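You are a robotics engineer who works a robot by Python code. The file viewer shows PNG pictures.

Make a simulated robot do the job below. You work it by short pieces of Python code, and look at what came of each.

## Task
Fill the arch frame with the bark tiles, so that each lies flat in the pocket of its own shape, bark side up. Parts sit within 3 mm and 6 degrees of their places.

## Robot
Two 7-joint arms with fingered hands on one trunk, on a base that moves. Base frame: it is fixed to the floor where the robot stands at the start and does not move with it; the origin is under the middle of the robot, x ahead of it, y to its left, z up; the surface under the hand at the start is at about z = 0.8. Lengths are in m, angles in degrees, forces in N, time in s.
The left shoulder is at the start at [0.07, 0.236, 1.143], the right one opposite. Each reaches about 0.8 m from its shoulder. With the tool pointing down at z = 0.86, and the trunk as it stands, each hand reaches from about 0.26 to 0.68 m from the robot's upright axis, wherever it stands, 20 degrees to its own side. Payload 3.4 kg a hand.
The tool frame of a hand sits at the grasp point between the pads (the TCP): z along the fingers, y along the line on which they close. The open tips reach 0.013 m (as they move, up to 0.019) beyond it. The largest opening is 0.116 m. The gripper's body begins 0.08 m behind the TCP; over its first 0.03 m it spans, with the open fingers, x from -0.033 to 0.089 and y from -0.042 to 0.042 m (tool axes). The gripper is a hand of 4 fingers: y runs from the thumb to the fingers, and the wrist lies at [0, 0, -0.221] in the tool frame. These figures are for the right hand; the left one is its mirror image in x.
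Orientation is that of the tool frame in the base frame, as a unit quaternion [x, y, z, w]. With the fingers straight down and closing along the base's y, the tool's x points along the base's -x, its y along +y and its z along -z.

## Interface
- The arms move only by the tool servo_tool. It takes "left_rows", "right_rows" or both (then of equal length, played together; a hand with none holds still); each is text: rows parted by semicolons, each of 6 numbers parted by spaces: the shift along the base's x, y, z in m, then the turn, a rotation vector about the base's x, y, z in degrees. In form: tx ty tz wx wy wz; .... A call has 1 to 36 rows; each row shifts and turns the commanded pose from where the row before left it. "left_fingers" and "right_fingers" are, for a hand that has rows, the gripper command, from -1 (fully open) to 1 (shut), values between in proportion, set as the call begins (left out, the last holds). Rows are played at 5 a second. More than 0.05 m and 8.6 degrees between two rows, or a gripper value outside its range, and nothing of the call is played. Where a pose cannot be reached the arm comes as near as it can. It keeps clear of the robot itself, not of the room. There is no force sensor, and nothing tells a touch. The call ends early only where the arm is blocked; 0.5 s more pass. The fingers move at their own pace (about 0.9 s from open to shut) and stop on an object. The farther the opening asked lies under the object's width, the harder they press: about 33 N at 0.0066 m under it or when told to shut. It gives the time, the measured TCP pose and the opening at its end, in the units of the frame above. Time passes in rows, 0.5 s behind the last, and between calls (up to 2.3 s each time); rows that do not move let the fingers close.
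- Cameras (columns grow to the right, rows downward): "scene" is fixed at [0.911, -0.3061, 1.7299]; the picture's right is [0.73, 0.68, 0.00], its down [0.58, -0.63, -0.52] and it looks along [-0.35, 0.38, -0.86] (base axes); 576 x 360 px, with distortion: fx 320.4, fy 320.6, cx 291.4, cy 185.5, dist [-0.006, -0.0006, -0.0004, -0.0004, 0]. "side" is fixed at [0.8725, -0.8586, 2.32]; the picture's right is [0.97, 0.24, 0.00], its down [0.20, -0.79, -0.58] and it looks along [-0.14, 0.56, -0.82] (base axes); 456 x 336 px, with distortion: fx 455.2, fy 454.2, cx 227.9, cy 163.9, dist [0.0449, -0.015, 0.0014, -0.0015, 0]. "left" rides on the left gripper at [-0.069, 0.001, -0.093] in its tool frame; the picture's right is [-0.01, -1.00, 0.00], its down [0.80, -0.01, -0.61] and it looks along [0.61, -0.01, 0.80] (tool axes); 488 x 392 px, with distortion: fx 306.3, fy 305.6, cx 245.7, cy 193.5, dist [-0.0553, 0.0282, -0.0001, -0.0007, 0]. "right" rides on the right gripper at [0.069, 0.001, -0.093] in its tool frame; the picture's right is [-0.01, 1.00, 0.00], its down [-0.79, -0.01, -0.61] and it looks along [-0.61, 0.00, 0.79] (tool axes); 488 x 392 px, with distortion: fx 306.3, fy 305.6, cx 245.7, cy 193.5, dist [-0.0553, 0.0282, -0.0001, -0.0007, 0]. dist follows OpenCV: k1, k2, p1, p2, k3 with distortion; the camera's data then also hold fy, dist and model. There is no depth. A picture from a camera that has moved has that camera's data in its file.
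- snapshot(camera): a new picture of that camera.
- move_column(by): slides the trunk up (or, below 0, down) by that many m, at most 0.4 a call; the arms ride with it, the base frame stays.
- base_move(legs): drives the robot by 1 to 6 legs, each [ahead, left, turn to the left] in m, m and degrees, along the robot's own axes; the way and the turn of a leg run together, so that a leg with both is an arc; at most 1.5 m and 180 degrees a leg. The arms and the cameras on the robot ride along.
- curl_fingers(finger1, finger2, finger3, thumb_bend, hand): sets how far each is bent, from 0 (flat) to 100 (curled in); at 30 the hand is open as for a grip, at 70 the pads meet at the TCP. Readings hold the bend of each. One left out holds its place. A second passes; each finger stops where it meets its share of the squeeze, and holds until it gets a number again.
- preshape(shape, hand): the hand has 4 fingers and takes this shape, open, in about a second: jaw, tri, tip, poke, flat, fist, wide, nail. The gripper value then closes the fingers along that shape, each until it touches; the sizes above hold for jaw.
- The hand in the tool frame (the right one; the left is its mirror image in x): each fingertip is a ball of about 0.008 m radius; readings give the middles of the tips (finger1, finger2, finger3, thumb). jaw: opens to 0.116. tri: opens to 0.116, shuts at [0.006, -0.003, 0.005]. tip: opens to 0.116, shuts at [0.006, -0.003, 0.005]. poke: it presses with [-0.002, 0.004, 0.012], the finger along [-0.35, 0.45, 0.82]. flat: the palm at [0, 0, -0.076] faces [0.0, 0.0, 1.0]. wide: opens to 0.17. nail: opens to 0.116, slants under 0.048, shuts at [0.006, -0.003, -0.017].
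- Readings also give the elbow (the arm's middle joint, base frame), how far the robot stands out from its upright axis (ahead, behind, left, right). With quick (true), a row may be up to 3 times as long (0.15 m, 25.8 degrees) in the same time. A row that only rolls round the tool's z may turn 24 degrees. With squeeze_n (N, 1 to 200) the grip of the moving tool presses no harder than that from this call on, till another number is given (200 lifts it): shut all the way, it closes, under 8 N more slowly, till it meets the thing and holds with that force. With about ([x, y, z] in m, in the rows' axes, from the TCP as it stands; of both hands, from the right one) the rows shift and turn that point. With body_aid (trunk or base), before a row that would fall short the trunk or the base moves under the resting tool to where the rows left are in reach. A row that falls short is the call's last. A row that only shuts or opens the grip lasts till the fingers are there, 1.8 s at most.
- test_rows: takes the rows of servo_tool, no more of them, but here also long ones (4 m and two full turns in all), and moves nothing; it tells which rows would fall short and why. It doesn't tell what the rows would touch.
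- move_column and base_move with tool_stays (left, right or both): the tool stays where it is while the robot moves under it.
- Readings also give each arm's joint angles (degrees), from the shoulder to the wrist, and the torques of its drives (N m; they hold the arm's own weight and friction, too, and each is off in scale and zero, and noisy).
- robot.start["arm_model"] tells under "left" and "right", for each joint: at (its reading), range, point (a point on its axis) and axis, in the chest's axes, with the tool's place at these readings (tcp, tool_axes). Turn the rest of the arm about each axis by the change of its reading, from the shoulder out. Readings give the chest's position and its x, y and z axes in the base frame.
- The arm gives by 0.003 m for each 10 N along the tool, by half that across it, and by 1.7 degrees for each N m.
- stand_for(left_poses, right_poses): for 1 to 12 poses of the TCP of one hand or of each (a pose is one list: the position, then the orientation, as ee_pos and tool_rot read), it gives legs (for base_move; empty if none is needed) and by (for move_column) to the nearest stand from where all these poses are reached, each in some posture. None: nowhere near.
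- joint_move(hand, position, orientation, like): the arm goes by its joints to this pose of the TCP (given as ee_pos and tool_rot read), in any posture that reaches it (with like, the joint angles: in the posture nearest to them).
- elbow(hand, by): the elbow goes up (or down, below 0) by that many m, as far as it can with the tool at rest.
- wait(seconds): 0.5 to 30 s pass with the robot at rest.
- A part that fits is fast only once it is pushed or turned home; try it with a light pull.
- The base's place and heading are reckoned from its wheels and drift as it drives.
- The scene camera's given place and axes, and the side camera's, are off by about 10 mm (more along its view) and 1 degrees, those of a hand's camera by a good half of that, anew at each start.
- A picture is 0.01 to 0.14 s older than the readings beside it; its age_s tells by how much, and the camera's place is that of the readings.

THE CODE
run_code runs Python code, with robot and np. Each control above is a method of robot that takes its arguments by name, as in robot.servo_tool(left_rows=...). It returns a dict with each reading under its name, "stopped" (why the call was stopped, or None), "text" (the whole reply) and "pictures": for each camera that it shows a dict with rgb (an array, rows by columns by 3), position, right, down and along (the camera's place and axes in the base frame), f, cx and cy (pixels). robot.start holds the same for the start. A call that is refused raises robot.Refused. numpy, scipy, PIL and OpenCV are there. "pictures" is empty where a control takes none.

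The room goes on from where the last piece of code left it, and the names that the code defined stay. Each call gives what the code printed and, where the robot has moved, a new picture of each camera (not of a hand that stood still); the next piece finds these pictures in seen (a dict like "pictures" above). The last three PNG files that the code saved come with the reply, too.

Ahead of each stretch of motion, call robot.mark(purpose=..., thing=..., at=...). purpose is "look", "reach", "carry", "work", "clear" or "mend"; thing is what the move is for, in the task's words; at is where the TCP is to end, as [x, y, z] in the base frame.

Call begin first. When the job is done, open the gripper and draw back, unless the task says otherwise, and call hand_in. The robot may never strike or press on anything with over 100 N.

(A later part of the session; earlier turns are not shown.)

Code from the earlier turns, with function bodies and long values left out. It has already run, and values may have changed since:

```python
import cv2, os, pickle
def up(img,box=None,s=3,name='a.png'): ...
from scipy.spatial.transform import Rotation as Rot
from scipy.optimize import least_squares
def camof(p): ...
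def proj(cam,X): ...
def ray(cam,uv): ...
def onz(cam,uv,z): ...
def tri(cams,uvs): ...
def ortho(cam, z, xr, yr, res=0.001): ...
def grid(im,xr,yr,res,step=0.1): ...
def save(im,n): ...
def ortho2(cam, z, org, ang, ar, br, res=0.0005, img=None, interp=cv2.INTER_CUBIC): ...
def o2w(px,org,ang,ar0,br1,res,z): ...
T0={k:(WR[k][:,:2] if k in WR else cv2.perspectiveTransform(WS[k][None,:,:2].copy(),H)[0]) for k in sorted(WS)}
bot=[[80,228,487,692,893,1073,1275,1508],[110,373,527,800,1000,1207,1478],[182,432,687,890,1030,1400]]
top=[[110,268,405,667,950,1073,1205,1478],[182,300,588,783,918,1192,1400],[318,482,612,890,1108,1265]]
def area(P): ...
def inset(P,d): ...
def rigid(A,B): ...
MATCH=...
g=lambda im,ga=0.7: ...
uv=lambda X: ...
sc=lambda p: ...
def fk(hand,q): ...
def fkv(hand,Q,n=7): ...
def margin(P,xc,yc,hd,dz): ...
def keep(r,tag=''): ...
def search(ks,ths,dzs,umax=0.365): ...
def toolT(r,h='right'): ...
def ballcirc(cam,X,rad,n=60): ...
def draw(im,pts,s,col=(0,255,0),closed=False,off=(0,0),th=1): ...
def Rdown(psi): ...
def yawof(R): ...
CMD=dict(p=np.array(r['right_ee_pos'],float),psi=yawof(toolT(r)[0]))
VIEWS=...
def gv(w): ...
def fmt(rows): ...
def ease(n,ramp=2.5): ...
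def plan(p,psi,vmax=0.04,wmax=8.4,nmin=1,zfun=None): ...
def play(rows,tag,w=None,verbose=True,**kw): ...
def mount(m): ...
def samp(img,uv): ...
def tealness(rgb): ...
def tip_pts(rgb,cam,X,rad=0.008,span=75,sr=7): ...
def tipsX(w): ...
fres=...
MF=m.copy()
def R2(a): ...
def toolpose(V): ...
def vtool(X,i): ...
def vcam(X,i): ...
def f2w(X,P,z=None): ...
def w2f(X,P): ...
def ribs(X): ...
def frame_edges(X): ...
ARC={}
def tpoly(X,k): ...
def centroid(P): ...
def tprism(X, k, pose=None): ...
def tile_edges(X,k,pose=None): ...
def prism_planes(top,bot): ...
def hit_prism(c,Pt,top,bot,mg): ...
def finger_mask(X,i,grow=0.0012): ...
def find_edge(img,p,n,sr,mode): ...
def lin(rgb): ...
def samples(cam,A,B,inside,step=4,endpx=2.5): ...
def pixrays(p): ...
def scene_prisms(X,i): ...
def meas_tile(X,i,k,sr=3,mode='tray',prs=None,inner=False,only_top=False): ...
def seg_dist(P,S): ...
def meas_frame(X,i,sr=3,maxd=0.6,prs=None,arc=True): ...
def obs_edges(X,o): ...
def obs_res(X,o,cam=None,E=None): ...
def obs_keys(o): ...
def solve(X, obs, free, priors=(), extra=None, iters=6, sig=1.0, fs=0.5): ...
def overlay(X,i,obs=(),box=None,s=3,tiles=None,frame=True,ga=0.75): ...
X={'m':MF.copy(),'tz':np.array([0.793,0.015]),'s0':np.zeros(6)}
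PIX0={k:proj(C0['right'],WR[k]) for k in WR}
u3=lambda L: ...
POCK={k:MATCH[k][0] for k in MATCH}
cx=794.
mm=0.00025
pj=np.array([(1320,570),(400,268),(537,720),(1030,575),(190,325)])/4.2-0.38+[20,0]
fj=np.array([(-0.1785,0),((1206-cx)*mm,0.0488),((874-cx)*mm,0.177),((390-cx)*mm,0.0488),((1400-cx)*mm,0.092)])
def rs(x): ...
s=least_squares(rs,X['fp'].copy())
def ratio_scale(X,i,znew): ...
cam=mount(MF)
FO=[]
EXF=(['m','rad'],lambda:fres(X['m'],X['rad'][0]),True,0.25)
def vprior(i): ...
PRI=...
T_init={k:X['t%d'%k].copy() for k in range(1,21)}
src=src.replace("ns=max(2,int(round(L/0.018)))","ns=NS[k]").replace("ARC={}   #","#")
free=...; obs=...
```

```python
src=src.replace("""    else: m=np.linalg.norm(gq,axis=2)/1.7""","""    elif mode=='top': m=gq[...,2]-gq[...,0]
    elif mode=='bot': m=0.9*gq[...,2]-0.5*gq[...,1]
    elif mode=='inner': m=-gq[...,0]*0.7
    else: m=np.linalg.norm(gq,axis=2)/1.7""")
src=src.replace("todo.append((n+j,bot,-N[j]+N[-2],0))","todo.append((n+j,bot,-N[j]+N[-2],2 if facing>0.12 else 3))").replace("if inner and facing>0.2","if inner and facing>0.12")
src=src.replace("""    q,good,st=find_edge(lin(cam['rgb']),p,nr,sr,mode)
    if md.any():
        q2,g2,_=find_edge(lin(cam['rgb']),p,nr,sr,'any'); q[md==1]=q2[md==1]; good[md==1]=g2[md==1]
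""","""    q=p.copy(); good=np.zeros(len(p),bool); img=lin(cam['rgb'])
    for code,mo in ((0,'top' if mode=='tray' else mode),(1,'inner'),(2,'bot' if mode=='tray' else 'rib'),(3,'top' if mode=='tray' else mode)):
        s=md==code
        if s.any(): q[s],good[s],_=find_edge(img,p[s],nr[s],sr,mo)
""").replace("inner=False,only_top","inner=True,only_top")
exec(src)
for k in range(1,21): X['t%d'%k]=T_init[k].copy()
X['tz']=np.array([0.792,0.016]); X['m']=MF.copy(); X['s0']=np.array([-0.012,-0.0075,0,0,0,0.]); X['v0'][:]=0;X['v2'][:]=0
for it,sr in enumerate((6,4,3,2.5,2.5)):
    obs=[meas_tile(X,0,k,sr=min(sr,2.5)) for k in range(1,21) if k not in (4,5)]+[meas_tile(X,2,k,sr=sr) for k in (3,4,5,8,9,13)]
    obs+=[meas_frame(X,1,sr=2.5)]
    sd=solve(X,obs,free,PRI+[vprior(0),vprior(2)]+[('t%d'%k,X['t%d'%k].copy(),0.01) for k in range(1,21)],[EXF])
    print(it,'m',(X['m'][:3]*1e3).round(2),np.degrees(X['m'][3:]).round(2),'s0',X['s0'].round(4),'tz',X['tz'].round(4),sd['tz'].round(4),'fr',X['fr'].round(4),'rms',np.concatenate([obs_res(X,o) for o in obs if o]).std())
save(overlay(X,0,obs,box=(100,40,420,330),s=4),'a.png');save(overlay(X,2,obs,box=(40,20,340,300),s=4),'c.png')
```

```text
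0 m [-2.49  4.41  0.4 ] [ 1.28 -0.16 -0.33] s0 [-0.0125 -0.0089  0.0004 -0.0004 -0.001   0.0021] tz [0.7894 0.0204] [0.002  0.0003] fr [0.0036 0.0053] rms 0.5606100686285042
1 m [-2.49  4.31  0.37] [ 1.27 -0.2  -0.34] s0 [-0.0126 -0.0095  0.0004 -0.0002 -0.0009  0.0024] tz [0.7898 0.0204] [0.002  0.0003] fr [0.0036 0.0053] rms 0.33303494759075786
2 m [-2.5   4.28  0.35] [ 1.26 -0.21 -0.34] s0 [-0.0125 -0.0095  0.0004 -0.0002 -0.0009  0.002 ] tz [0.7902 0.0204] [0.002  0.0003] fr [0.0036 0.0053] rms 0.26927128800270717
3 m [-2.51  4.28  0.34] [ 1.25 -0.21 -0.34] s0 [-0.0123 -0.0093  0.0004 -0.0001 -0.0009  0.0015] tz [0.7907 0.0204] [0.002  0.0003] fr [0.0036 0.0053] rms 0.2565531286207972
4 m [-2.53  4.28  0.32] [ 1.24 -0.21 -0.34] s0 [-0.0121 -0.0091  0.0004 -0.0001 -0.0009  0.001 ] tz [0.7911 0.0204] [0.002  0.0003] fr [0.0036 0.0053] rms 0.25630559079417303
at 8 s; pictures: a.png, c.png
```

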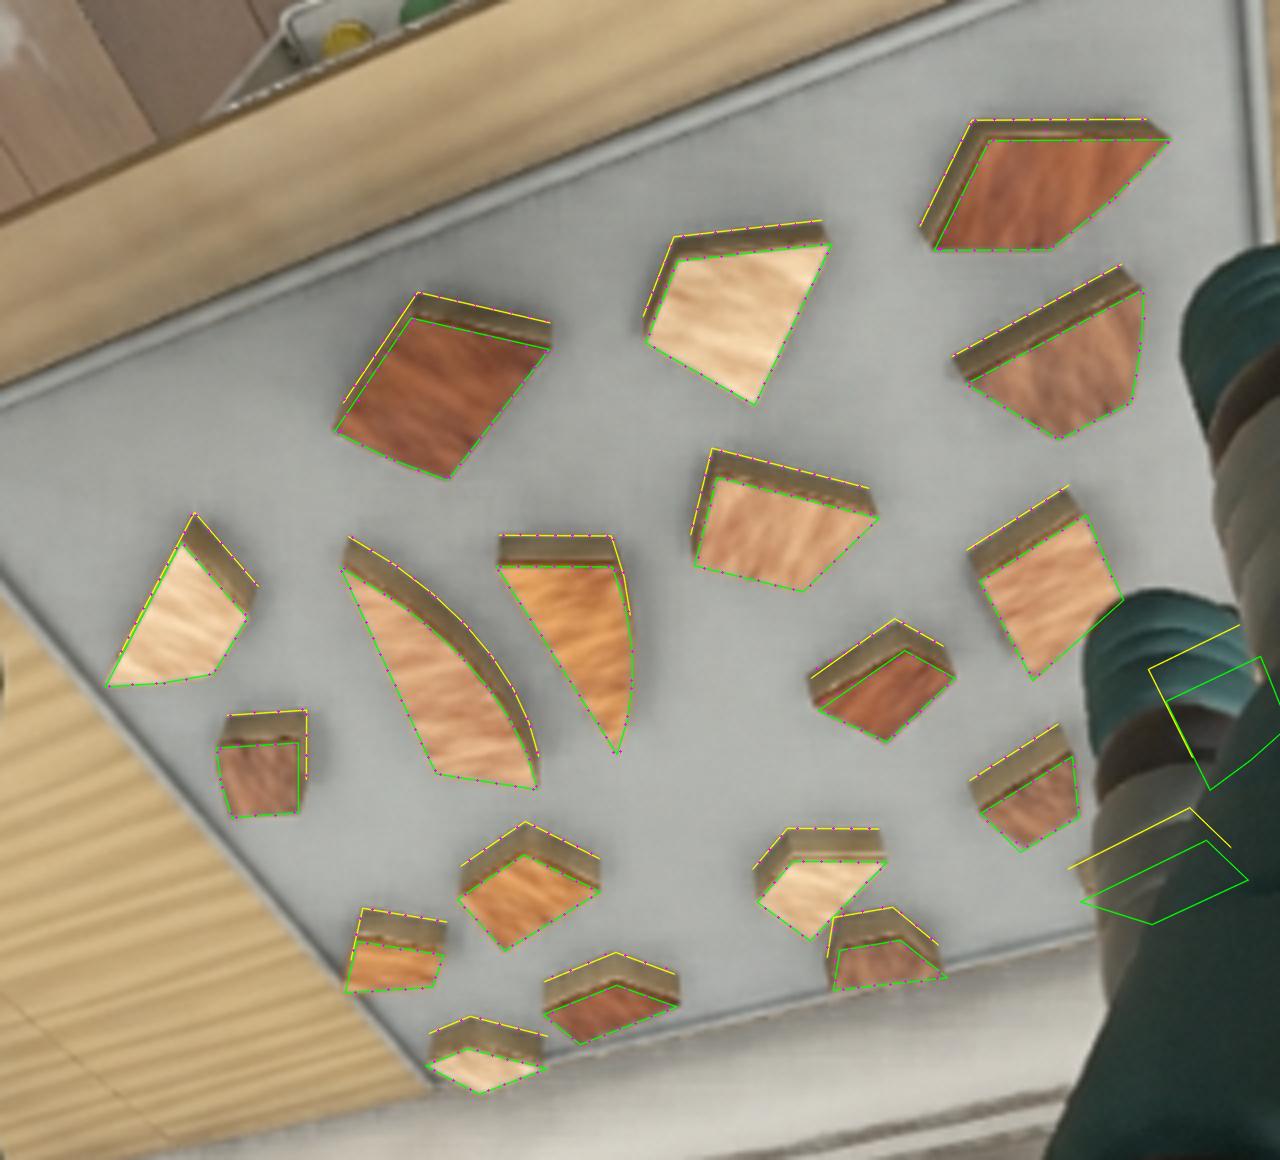

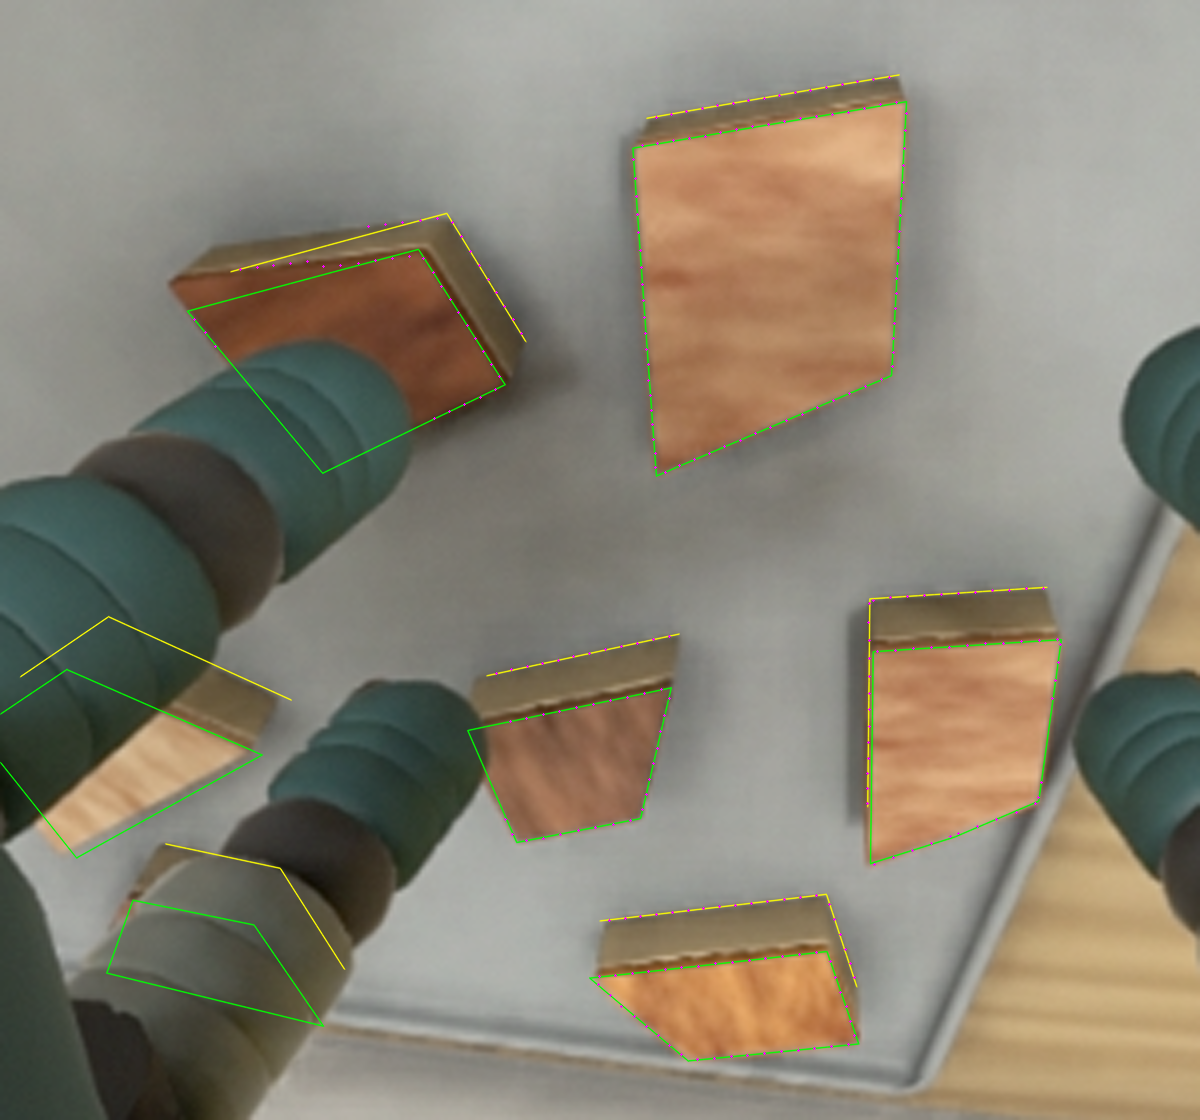

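```python
src=src.replace("top=np.c_[P,np.full(len(P),zb+th)];","top=np.c_[P,np.full(len(P),zb+th)];").replace("""    top,bot=tprism(X,k,pose)
    return np.concatenate([np.stack([top""","""    top,bot=tprism(X,k,pose)
    N,_=prism_planes(top,bot); N=N[:-2]; Np=np.roll(N,1,0); top=top-X['tb'][0]*(N+Np)/(1+(N*Np).sum(1))[:,None]
    return np.concatenate([np.stack([top""").replace("['t%d'%o['obj'][1],'tz']","['t%d'%o['obj'][1],'tz','tb']")
exec(src); X['tb']=np.array([0.0003])
for k in range(1,21): X['t%d'%k]=T_init[k].copy()
X['tz']=np.array([0.789,0.019]); X['m']=MF.copy(); X['s0']=np.array([-0.012,-0.0075,0,0,0,0.]); X['v0'][:]=0;X['v2'][:]=0
# corner-based start
pk2={3:[(597,168),(799,137),(789,342),(614,414)],9:[(480,603),(626,570),(602,672),(510,690)],8:[(248,272),(440,248),(502,345)],13:[(308,622),(165,698)]}
def cres(x):
    X['s0'][[0,1,5]]=x[:3]; z=x[3]; o=[]
    for k,pp in pk2.items():
        A=onz(vcam(X,0),PIX0[k],z)[:,:2]; B=onz(vcam(X,2),u3(pp),z)[:,:2]; o.append((A[np.linalg.norm(A[:,None]-B,axis=2).argmin(0)]-B).ravel())
    return np.concatenate(o)
s=least_squares(cres,[-0.012,-0.0075,0,0.81],x_scale=0.01); print(s.x,np.std(cres(s.x)))
zo=0.808
for k in range(1,21):
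    if k in (4,5): c=vcam(X,2)['c']; P=X['t%d'%k].reshape(-1,2); P=c[:2]+(P-c[:2])*(c[2]-s.x[3])/(c[2]-zo)
    else:
        P=np.roll(onz(vcam(X,0),PIX0[k],s.x[3])[:,:2],MATCH[k][2],0); P=np.vstack([P[:1],P[:0:-1]])
    X['t%d'%k]=P.ravel().copy()
X['tz']=np.array([s.x[3]-0.019,0.019]); free['tb']=None
for it,sr in enumerate((4,3,2.5,2.5)):
    obs=[meas_tile(X,0,k,sr=min(sr,2.5)) for k in range(1,21) if k not in (4,5)]+[meas_tile(X,2,k,sr=sr) for k in (3,4,5,8,9,13)]
    obs+=[meas_frame(X,1,sr=2.5)]
    sd=solve(X,obs,free,PRI+[vprior(0),vprior(2),('tb',0.0003,0.0003)]+[('t%d'%k,X['t%d'%k].copy(),0.01) for k in range(1,21)],[EXF])
    print(it,'m',(X['m'][:3]*1e3).round(2),np.degrees(X['m'][3:]).round(2),'s0',X['s0'].round(4),'tz',X['tz'].round(4),sd['tz'].round(4),X['tb'],'rms',np.concatenate([obs_res(X,o) for o in obs if o]).std())
save(overlay(X,2,obs,box=(40,20,340,300),s=4),'c.png')
def tinfo(k):
    P=X['t%d'%k].reshape(-1,2); e=P[1]-P[0]; a=np.arctan2(e[1],e[0]); 
    if len(P)==4: e2=P[2]-P[3]; e=e+e2; a=np.arctan2(e[1],e[0])
    c=centroid(tpoly(X,k)); return c,np.degrees(a),(P-c)@R2(a)
print(tinfo(3))
```

```text
[-0.00949245 -0.00333601 -0.01272212  0.81655824] 0.0011440730225572915
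0 m [-2.63  4.22  0.23] [ 1.18 -0.23 -0.36] s0 [-0.0092 -0.0053  0.0003  0.0001 -0.0006 -0.0103] tz [0.7975 0.0197] [0.002  0.0004] [0.0001255] rms 0.27282065804034594
1 m [-2.72  4.13  0.14] [ 1.12 -0.27 -0.36] s0 [-0.0089 -0.0059  0.0003  0.0002 -0.0005 -0.0089] tz [0.7974 0.0198] [0.002  0.0004] [0.00013245] rms 0.2111802265390763
2 m [-2.76  4.13  0.11] [ 1.1  -0.27 -0.36] s0 [-0.0087 -0.006   0.0003  0.0002 -0.0005 -0.0083] tz [0.7977 0.0198] [0.002  0.0004] [0.00013] rms 0.21047971687817704
3 m [-2.78  4.13  0.09] [ 1.08 -0.26 -0.36] s0 [-0.0085 -0.0059  0.0003  0.0001 -0.0004 -0.008 ] tz [0.7979 0.0198] [0.002  0.0004] [0.00012466] rms 0.20866648661472906
(array([0.61277311, 0.09485657]), np.float64(-148.44828756756058), array([[-0.01549215, -0.02257183],
       [ 0.03030561, -0.02262926],
       [ 0.02261274,  0.02081491],
       [-0.03628134,  0.02075748]]))
at 8 s; pictures: c.png
```

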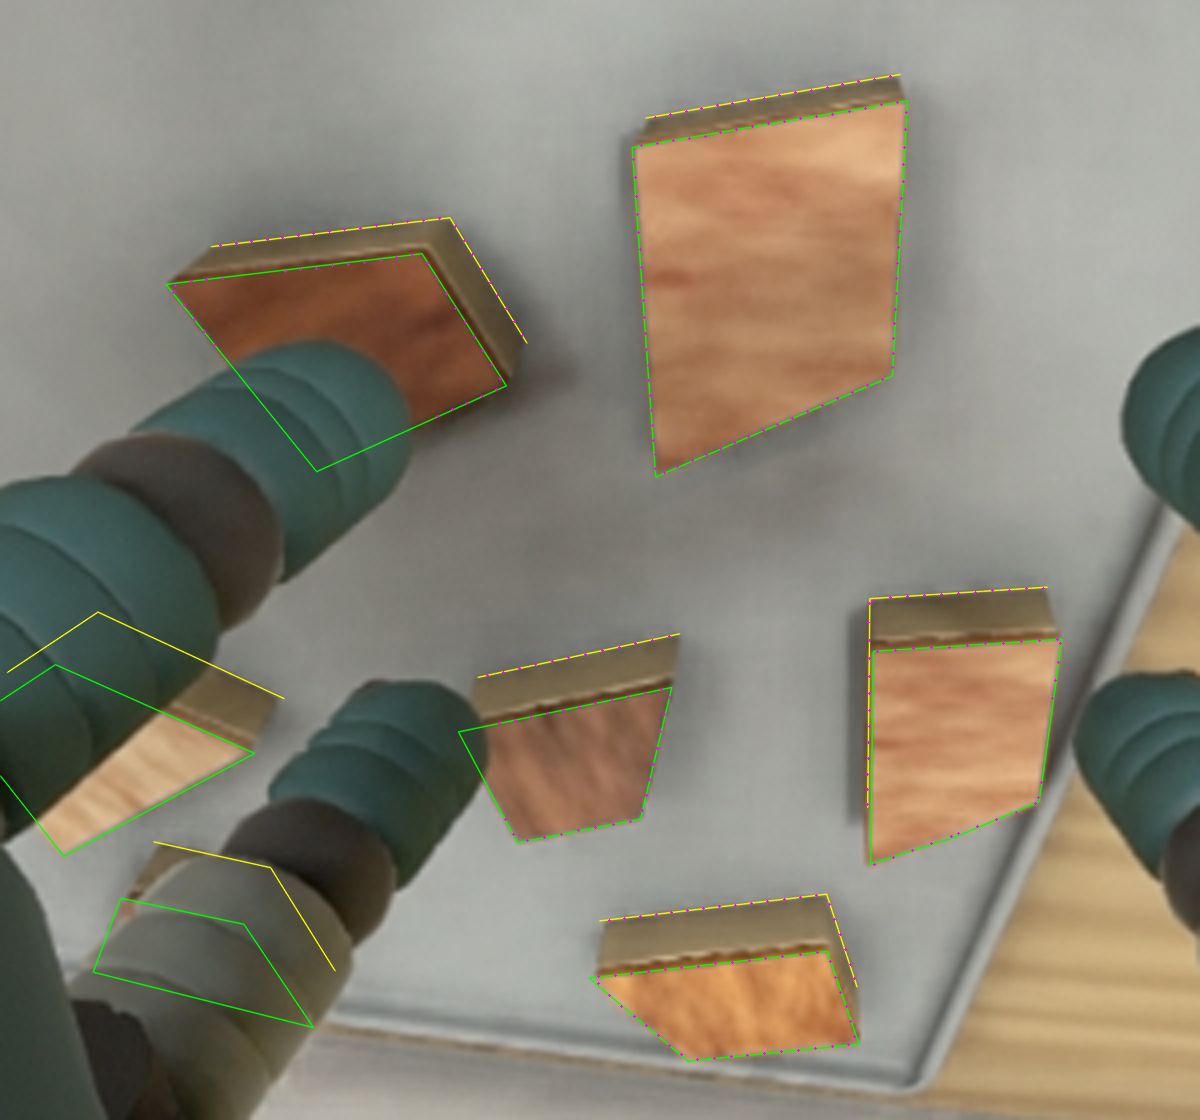

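```python
def true_pose(X,i):
    Rt,pt=vtool(X,i); return pt,yawof(Rt)
print(true_pose(X,2),CMD)
c,a,L=tinfo(3)
tgt=np.r_[c+R2(np.radians(a))@[0.0035,-0.0009],0.856]
V=play(plan(tgt,a+180,vmax=0.03),'T3 pre')
i=len(VIEWS)-1; X['v%d'%i]=np.zeros(6)
print(true_pose(X,i))
save(overlay(X,i),'a.png')
```

```text
(array([0.60389932, 0.09451294, 0.93028985]), np.float64(33.325422379313586)) {'p': array([0.605, 0.095, 0.93 ]), 'psi': np.float64(33.5)}
3 T3 pre t 9.3 stopped None cmd [0.6093 0.0938 0.856 ] 31.55 | ee-cmd mm [-1.6 -0.6  0.8] rot [-0.03  0.11  0.13] w 0.0615 q [78.6, 79.0, -88.2, 91.2, 87.6, -80.6, -55.2]
(array([0.60890509, 0.09305507, 0.85551133]), np.float64(31.7743113638719))
at 9 s; pictures: scene, right, side, a.png
```

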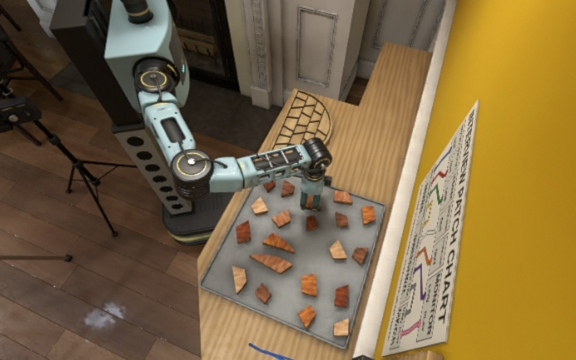

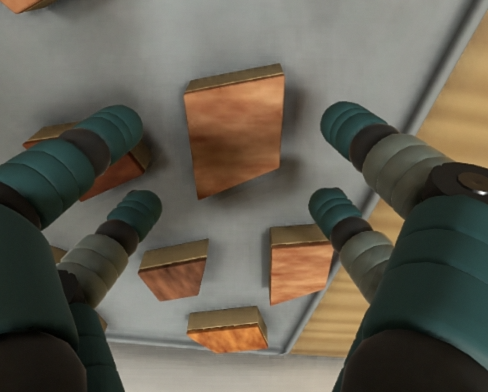

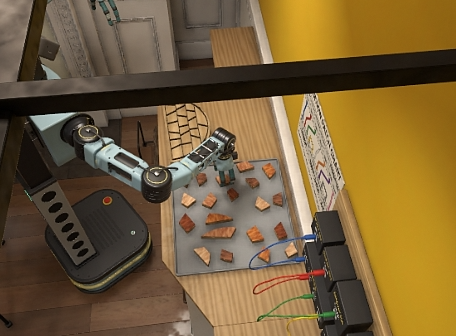

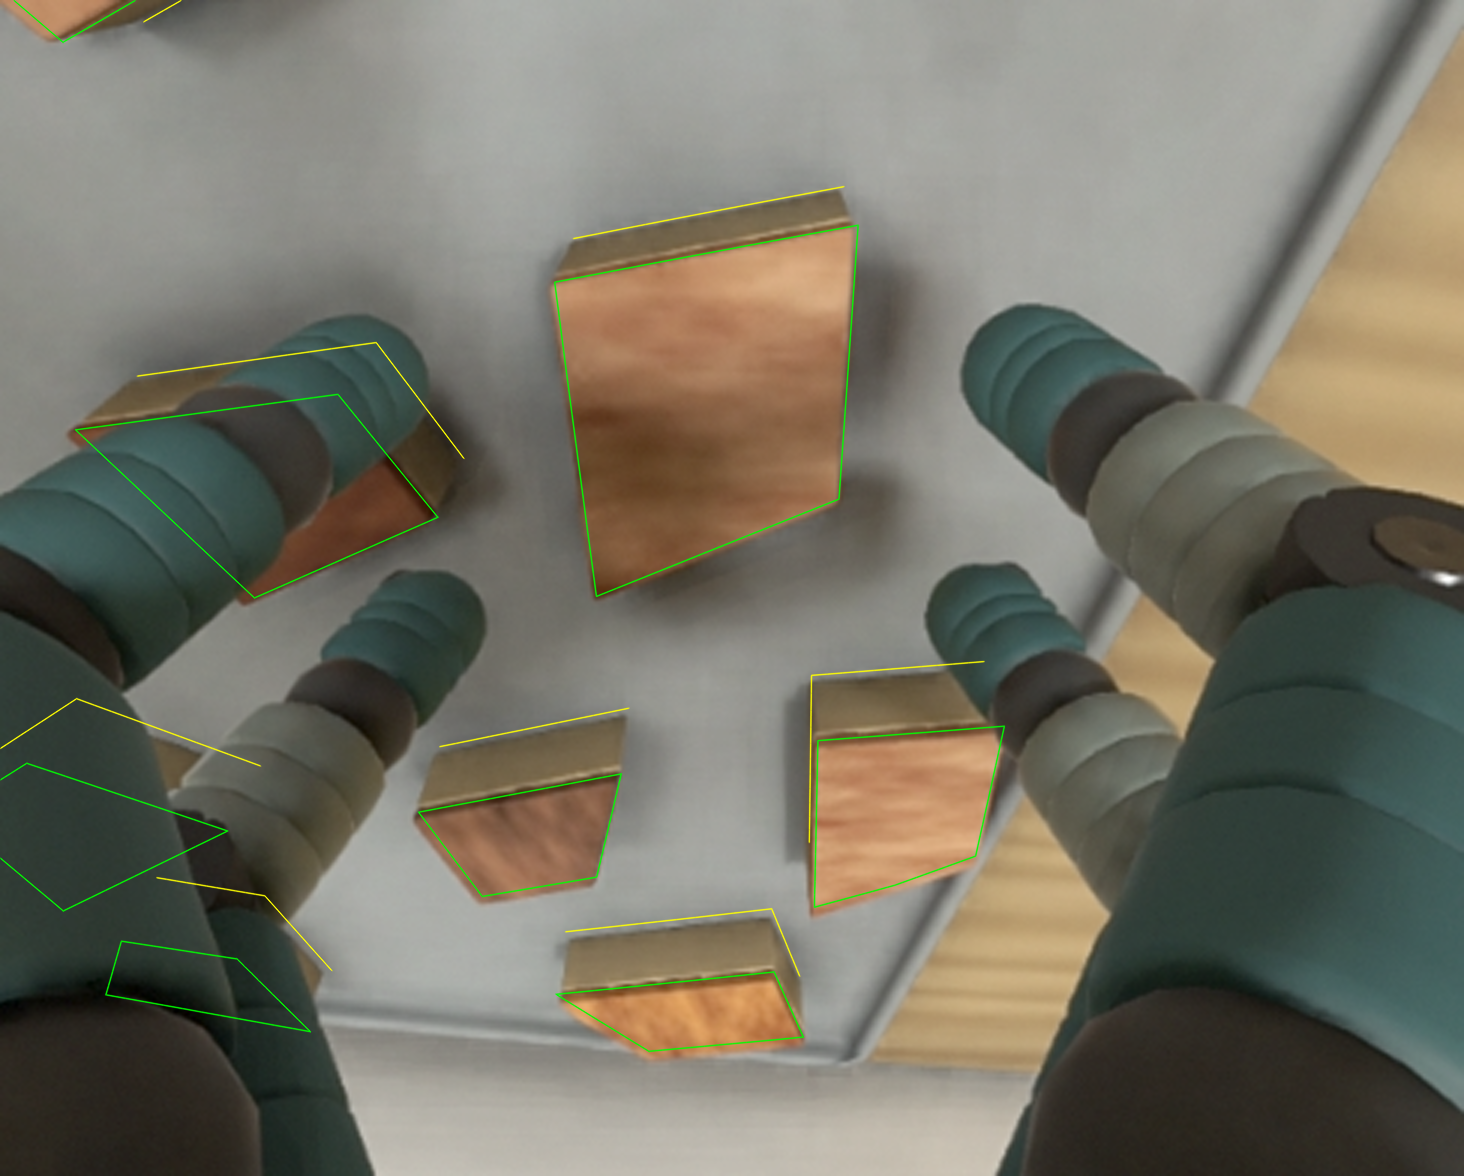

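```python
def show_state(X,sd=None):
    print('m',(X['m'][:3]*1e3).round(2),np.degrees(X['m'][3:]).round(2),'tz',X['tz'].round(4),'tb',X['tb'].round(5),'fp',X['fp'].round(4),'fr',X['fr'].round(4),'fg',X['fg'].round(4))
    if sd: print('  sd',{k:(sd[k]*1e3).round(2).tolist() for k in ('m','tz','fp','fr') if k in sd})
free['v3']=None
for it,sr in enumerate((5,3,2.5)):
    obs=[meas_tile(X,0,k,sr=2.5) for k in range(1,21) if k not in (4,5)]+[meas_tile(X,2,k,sr=2.5) for k in (3,4,5,8,9,13)]+[meas_tile(X,3,k,sr=sr) for k in (3,4,5,7,8,9)]
    obs+=[meas_frame(X,1,sr=2.5)]
    sd=solve(X,obs,free,PRI+[vprior(0),vprior(2),vprior(3),('tb',0.0003,0.0003)]+[('t%d'%k,X['t%d'%k].copy(),0.01) for k in range(1,21)],[EXF])
show_state(X,sd); print([ (X['v%d'%i]*1e3).round(2) for i in (0,2,3)])
print(tinfo(3),true_pose(X,3))
save(overlay(X,3,obs,box=(120,40,360,360),s=4),'a.png')
up(g(VIEWS[3]['cam']['rgb']),(175,50,300,110),10,'b.png')
up(g(VIEWS[3]['cam']['rgb']),(130,215,340,355),7,'c.png')
for k in (3,):
    Rt,pt=vtool(X,3); print('in tool',((tprism(X,k)[0]-pt)@Rt).round(4))
# room for the fingers at 62 mm opening
c,a,L=tinfo(3)
def poly_dist(q,P):
    S_=np.stack([P,np.roll(P,-1,0)],1); d=seg_dist(np.atleast_2d(q),S_).min(1)
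    ins=np.array([cv2.pointPolygonTest((P*1000).astype(np.float32),tuple((x*1000).tolist()),False)>0 for x in np.atleast_2d(q)]); return np.where(ins,-d,d)
for w in (0.062,0.054):
    q=c+(np.array([0.0035,-0.0009])+tipsX(w)[:,:2])@R2(np.radians(a)).T
    print(w,{k:((poly_dist(q,tpoly(X,k))-0.008)*1e3).round(1).tolist() for k in (3,8,7,2)})
```

```text
m [-3.08  4.29 -0.15] [ 0.9  -0.2  -0.34] tz [0.801  0.0196] tb [2.e-05] fp [0.3177 0.2926 0.4294 0.8079] fr [0.0036 0.0053] fg [ 0.1785 -0.0003  0.0483  0.0925  0.1323]
  sd {'m': [0.33, 0.49, 0.42, 3.15, 3.39, 1.54], 'tz': [1.39, 0.25], 'fp': [0.99, 1.05, 2.04], 'fr': [0.25, 0.57]}
[array([-0.01, -0.01,  0.22,  0.23, -0.92, -0.06]), array([ 0.2 , -0.27,  0.39,  0.3 , -0.56,  0.81]), array([ 0.15,  0.16, -0.61, -1.21,  1.39, -0.64])]
(array([0.61194431, 0.09403667]), np.float64(-148.3496660330289), array([[-0.01533044, -0.02223699],
       [ 0.02985726, -0.02225337],
       [ 0.02235603,  0.02047341],
       [-0.03573316,  0.02045703]])) (array([0.60905954, 0.09321265, 0.85490496]), np.float64(31.73780282411343))
in tool [[-0.0184  0.0214  0.0342]
 [ 0.0268  0.0214  0.0344]
 [ 0.0193 -0.0213  0.0344]
 [-0.0387 -0.0214  0.0341]]
0.062 {3: [9.6, 9.6, 9.7, 9.6], 8: [17.4, 0.2, 77.9, 86.9], 7: [35.9, 71.2, 108.4, 84.6], 2: [68.2, 94.4, 73.0, 35.0]}
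0.054 {3: [5.6, 5.6, 5.7, 5.6], 8: [20.4, 4.1, 73.9, 83.3], 7: [37.4, 72.7, 105.7, 81.2], 2: [64.9, 92.0, 72.9, 34.9]}
at 9 s; pictures: a.png, b.png, c.png
```

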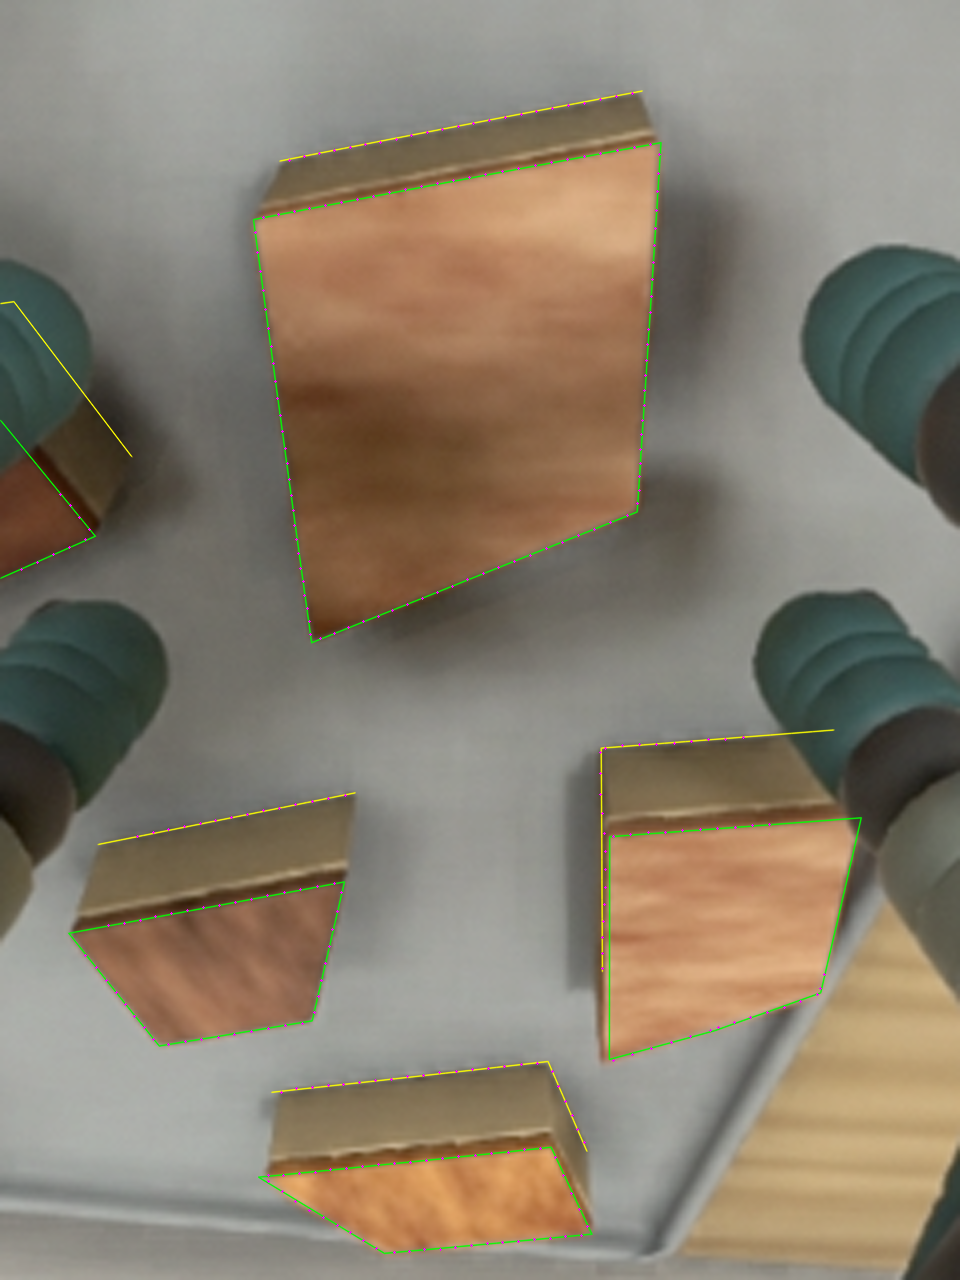

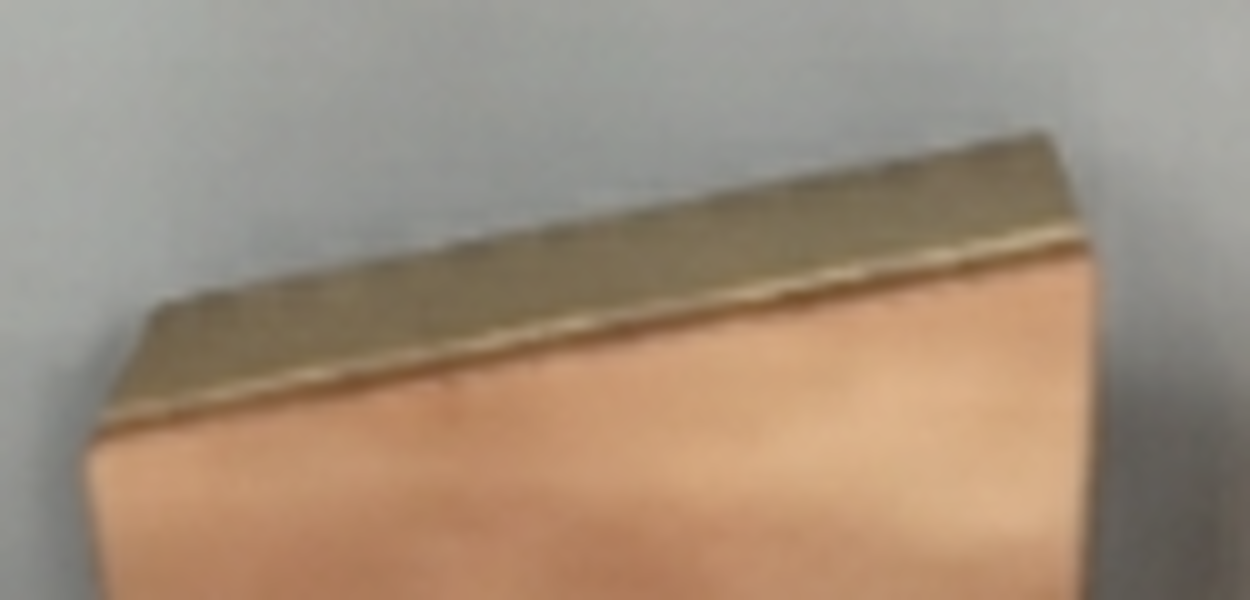

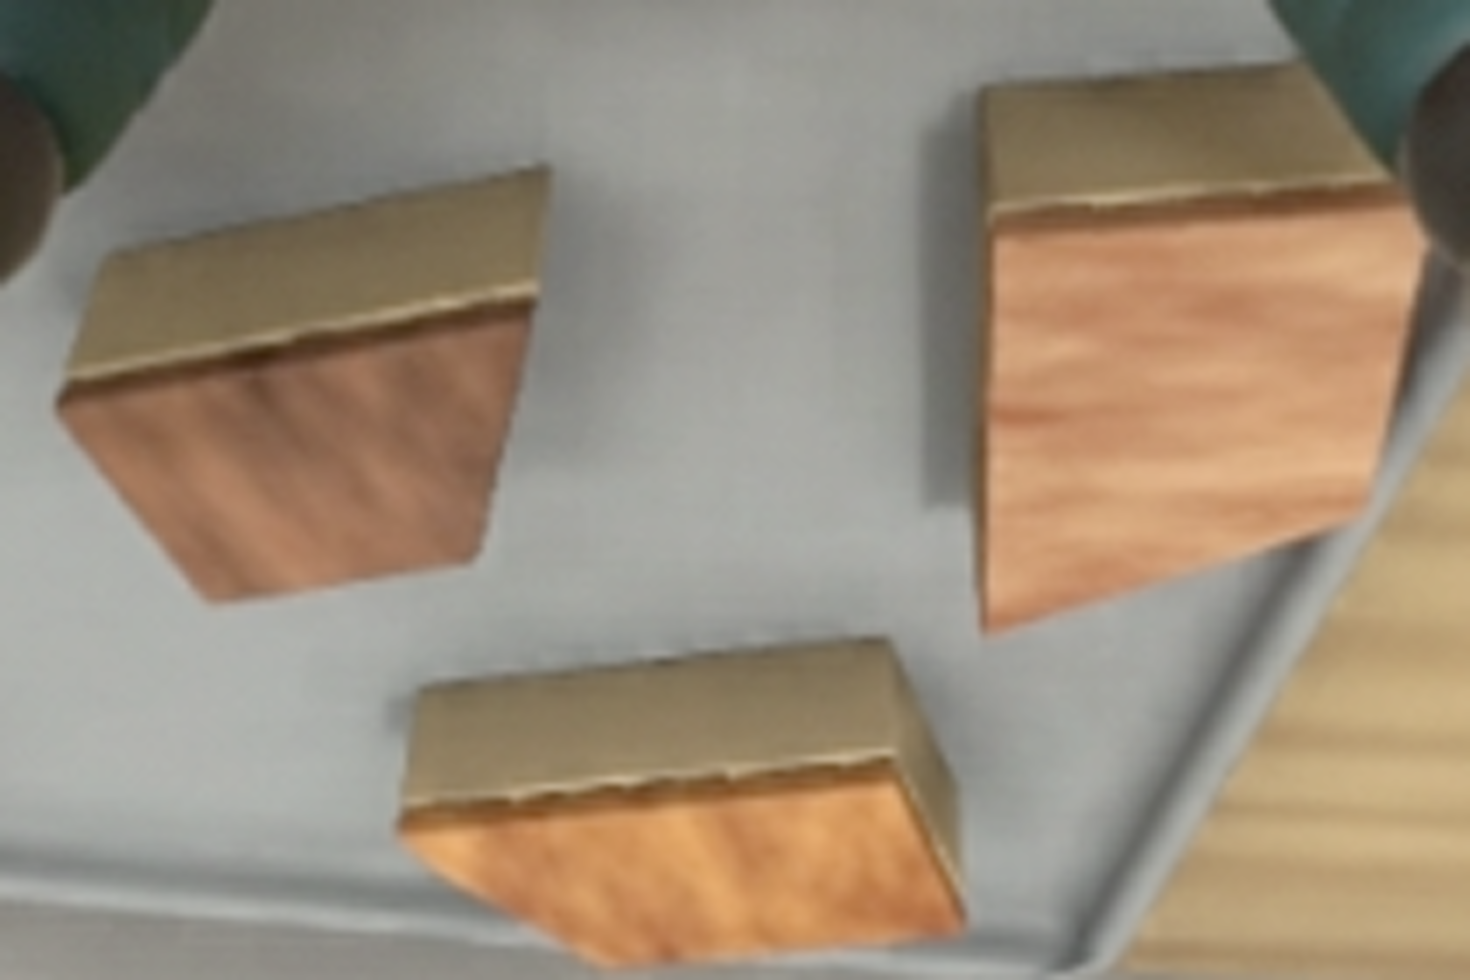

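```python
def newview(V):
    i=[j for j,W in enumerate(VIEWS) if W is V][0]; X.setdefault('v%d'%i,np.zeros(6)); V.setdefault('tiles',dict(TSTATE)); return i
TSTATE={}
Rt,pt=vtool(X,3)
tgt=CMD['p']+Rt@np.array([0.0005,0,0.0343])
i4=newview(play(plan(tgt,CMD['psi'],vmax=0.014,nmin=4),'T3 down',w=0.052))
i5=newview(play(np.zeros((1,6)),'T3 close',w=0.037,squeeze_n=12))
print(VIEWS[i4]['r']['right_fingertips'],VIEWS[i5]['r']['right_fingertips'],VIEWS[i5]['r']['right_bend'])
print(VIEWS[i5]['r']['text'][-700:])
save(overlay(X,i4,box=(100,60,400,300),s=4),'a.png');save(overlay(X,i5,box=(100,60,400,300),s=4),'b.png')
```

```text
4 T3 down t 10.6 stopped None cmd [0.6087 0.0935 0.8217] 31.55 | ee-cmd mm [-0.9 -1.5  1.3] rot [-0.03  0.11  0.13] w 0.0519 q [74.8, 77.6, -89.6, 89.5, 86.8, -75.5, -55.2]
5 T3 close t 12.0 stopped None cmd [0.6087 0.0935 0.8217] 31.55 | ee-cmd mm [-0.9 -1.4  1.3] rot [-0.03  0.11  0.13] w 0.0387 q [74.8, 77.6, -89.6, 89.5, 86.8, -75.5, -55.2]
[[0.0189, 0.0331, 0.0041], [-0.0189, 0.0337, 0.004], [-0.0185, -0.034, 0.0037], [0.0184, -0.0337, 0.0035]] [[0.0191, 0.0268, 0.0041], [-0.0192, 0.0256, 0.004], [-0.0195, -0.0257, 0.0041], [0.0186, -0.0265, 0.0045]] [57.0, 57.0, 58.0, 57.0]
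right_grip_width: 0.0387
right_shape: tip
right_bend: [57.0, 57.0, 58.0, 57.0]
right_fingertips: [[0.0191, 0.0268, 0.0041], [-0.0192, 0.0256, 0.004], [-0.0195, -0.0257, 0.0041], [0.0186, -0.0265, 0.0045]]
right_joint angles: [74.8, 77.6, -89.6, 89.5, 86.8, -75.5, -55.2]
right_joint torques: [10.62, 2.74, 9.61, -1.7, -0.06, 0.03, 0.07]
right_elbow: [0.4619, -0.168, 1.1241]
right joints allow a turn about the tool's z of: [220.0, -110.0]
trunk travel left (down, up): [-0.65, 0.29]
robot x, y, heading: [-0.0319, 0.0003, 54.3]
stands out: [0.574, 0.263, 0.512, 0.553]
chest position: [-0.0297, 0.0017, 1.145]
chest axes: [[0.5847, 0.8112, -0.0025], [-0.8112, 0.5847, 0.0004], [0.0018, 0.0018, 1.0]]
at 12 s; pictures: scene, right, side, a.png, b.png
```

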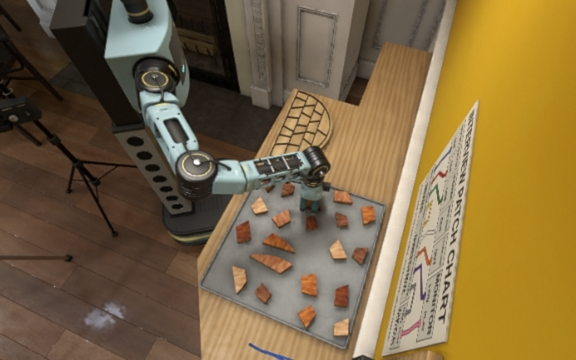

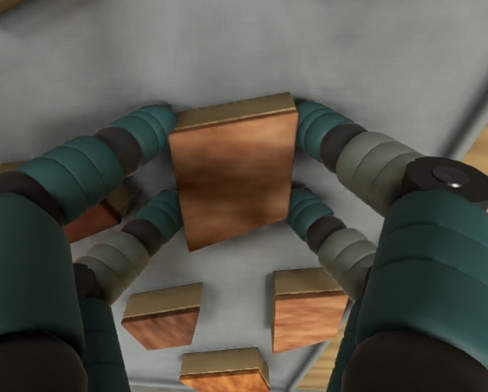

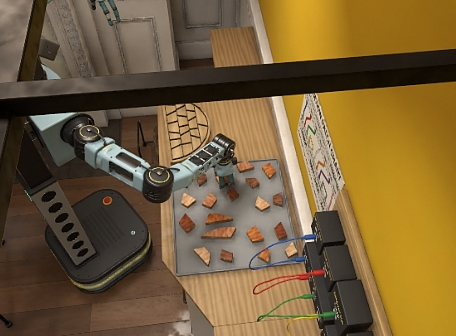

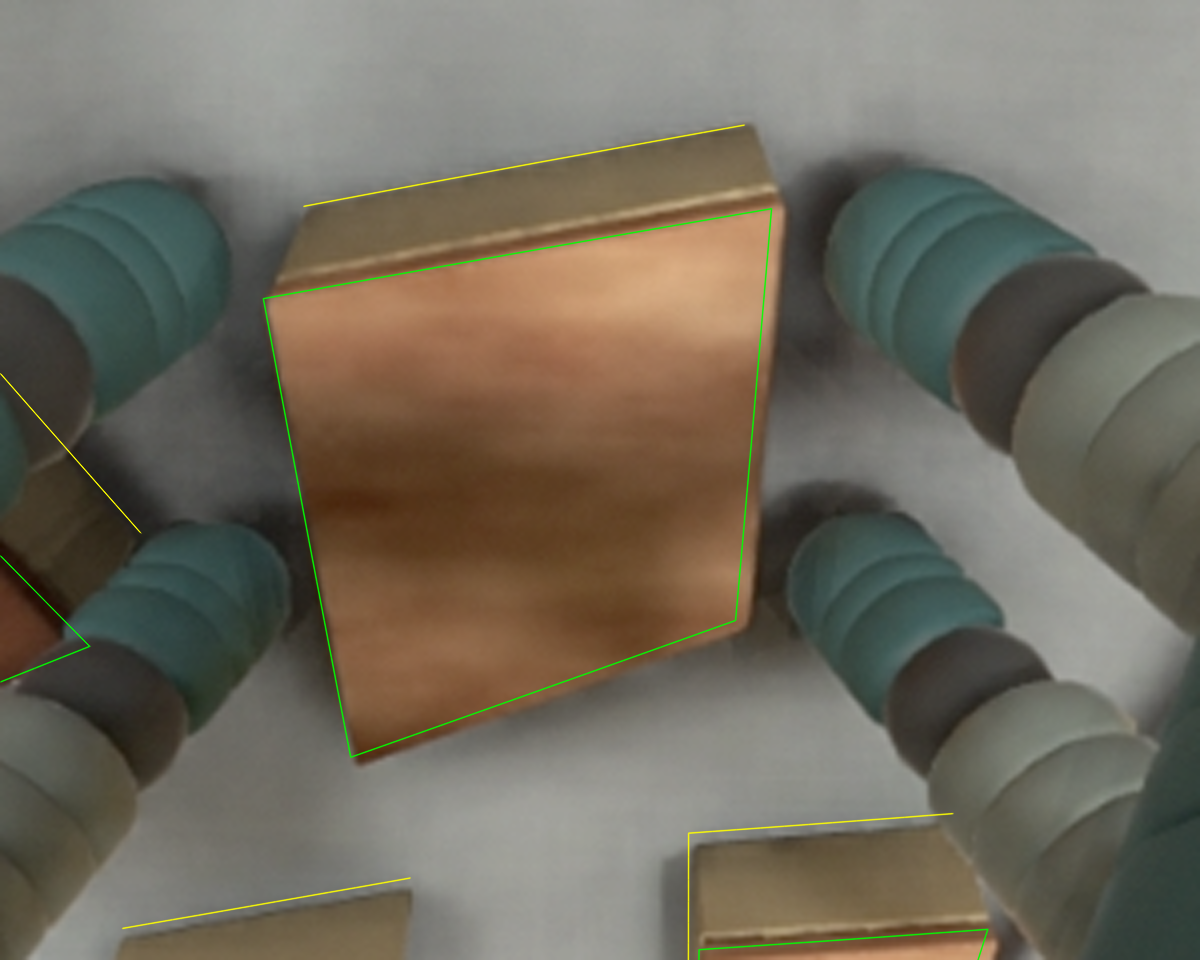

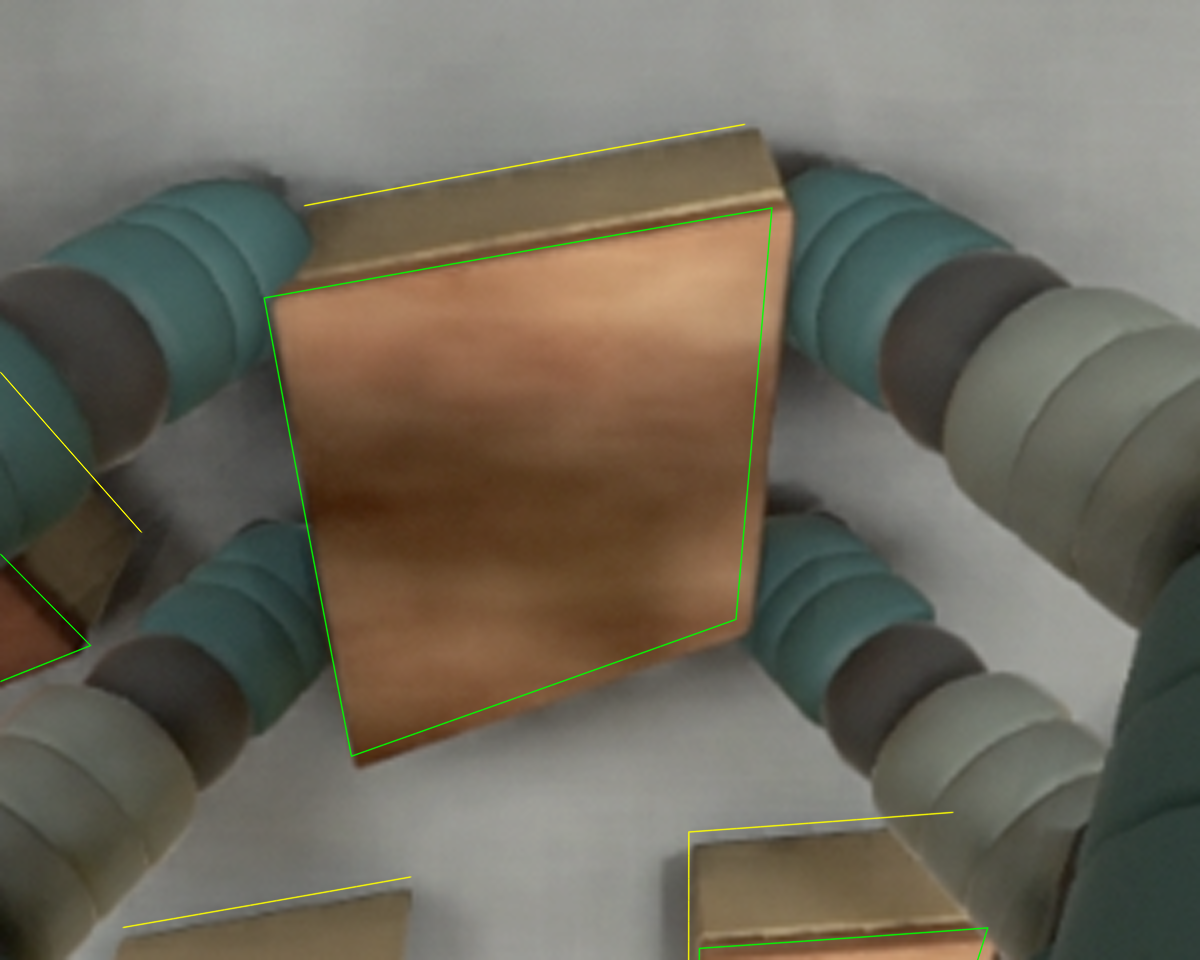

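```python
X['p3_5']=np.zeros(6); VIEWS[5]['tiles']={3:'p3_5'}
free.update({'v4':None,'v5':None,'p3_5':[0,1,5]})
same45=(['v4','v5'],lambda:np.r_[(vtool(X,4)[1]-vtool(X,5)[1])/0.0001,Rot.from_matrix(vtool(X,4)[0]@vtool(X,5)[0].T).as_rotvec()/0.0005],False)
for it,sr in enumerate((6,3,2.5)):
    obs=[meas_tile(X,0,k,sr=2.5) for k in range(1,21) if k not in (4,5)]+[meas_tile(X,2,k,sr=2.5) for k in (3,4,5,8,9,13)]+[meas_tile(X,3,k,sr=2.5) for k in (3,4,5,7,8,9)]
    obs+=[meas_tile(X,j,k,sr=sr) for k in (3,4,5,9) for j in (4,5)]
    obs+=[meas_frame(X,1,sr=2.5)]
    sd=solve(X,obs,free,PRI+[vprior(j) for j in (0,2,3,4,5)]+[('tb',0.0003,0.0003)]+[('t%d'%k,X['t%d'%k].copy(),0.01) for k in range(1,21)],[EXF,same45])
show_state(X,sd); print([ (X['v%d'%i]*1e3).round(2) for i in (0,2,3,4,5)],X['p3_5'])
for j in range(2,6): print(j,((true_pose(X,j)[0]-VIEWS[j]['cmd'][0])*1e3).round(2),((toolpose(VIEWS[j])[1]-VIEWS[j]['cmd'][0])*1e3).round(2))
print(tinfo(3))
Rt,pt=vtool(X,5); print('in tool',((tprism(X,3,'p3_5')[0]-pt)@Rt).round(4))
ims=[]
for j in (4,5):
    im=overlay(X,j,obs,box=(100,70,400,270),s=4)
    for f in VIEWS[j]['r']['right_fingertips']: draw(im,ballcirc(mount(X['m']),np.array(f),0.0079),4,(255,0,0),off=(100,70))
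    ims.append(im)
save(np.vstack(ims),'a.png')
```

```text
m [-3.52  4.39 -0.49] [ 0.64 -0.16 -0.33] tz [0.8044 0.0194] tb [-8.e-05] fp [0.3173 0.2911 0.4303 0.8079] fr [0.0036 0.0053] fg [ 0.1785 -0.0009  0.0482  0.0923  0.132 ]
  sd {'m': [0.28, 0.42, 0.39, 2.53, 2.97, 1.5], 'tz': [0.97, 0.17], 'fp': [0.82, 0.92, 2.0], 'fr': [0.25, 0.57]}
[array([-0.01, -0.01,  0.13,  0.09, -1.09, -0.05]), array([-0.14, -0.03,  0.46,  0.52, -0.45,  0.38]), array([-0.59,  0.13,  0.66, -0.1 ,  0.48, -0.84]), array([ 0.64, -0.18, -0.56, -0.64,  0.59,  0.25]), array([ 0.59, -0.1 , -0.7 , -1.25,  0.73,  0.48])] [ 6.34897160e-05  5.18163123e-04  0.00000000e+00  0.00000000e+00
  0.00000000e+00 -1.23698616e-03]
2 [-1.38 -0.49  0.93] [-1.24 -0.46  0.47]
3 [-1.   -0.61  0.17] [-0.41 -0.74 -0.49]
4 [-1.08 -0.53 -0.47] [-1.72 -0.35  0.09]
5 [-1.09 -0.49 -0.47] [-1.69 -0.39  0.23]
(array([0.61017131, 0.09352109]), np.float64(-148.13903058488222), array([[-0.01520091, -0.02180636],
       [ 0.02926447, -0.02182325],
       [ 0.02202849,  0.02009407],
       [-0.03499037,  0.02007718]]))
in tool [[-0.0179  0.0214 -0.0026]
 [ 0.0265  0.0214 -0.0024]
 [ 0.0193 -0.0206 -0.0026]
 [-0.0377 -0.0205 -0.0028]]
at 12 s; pictures: a.png
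```

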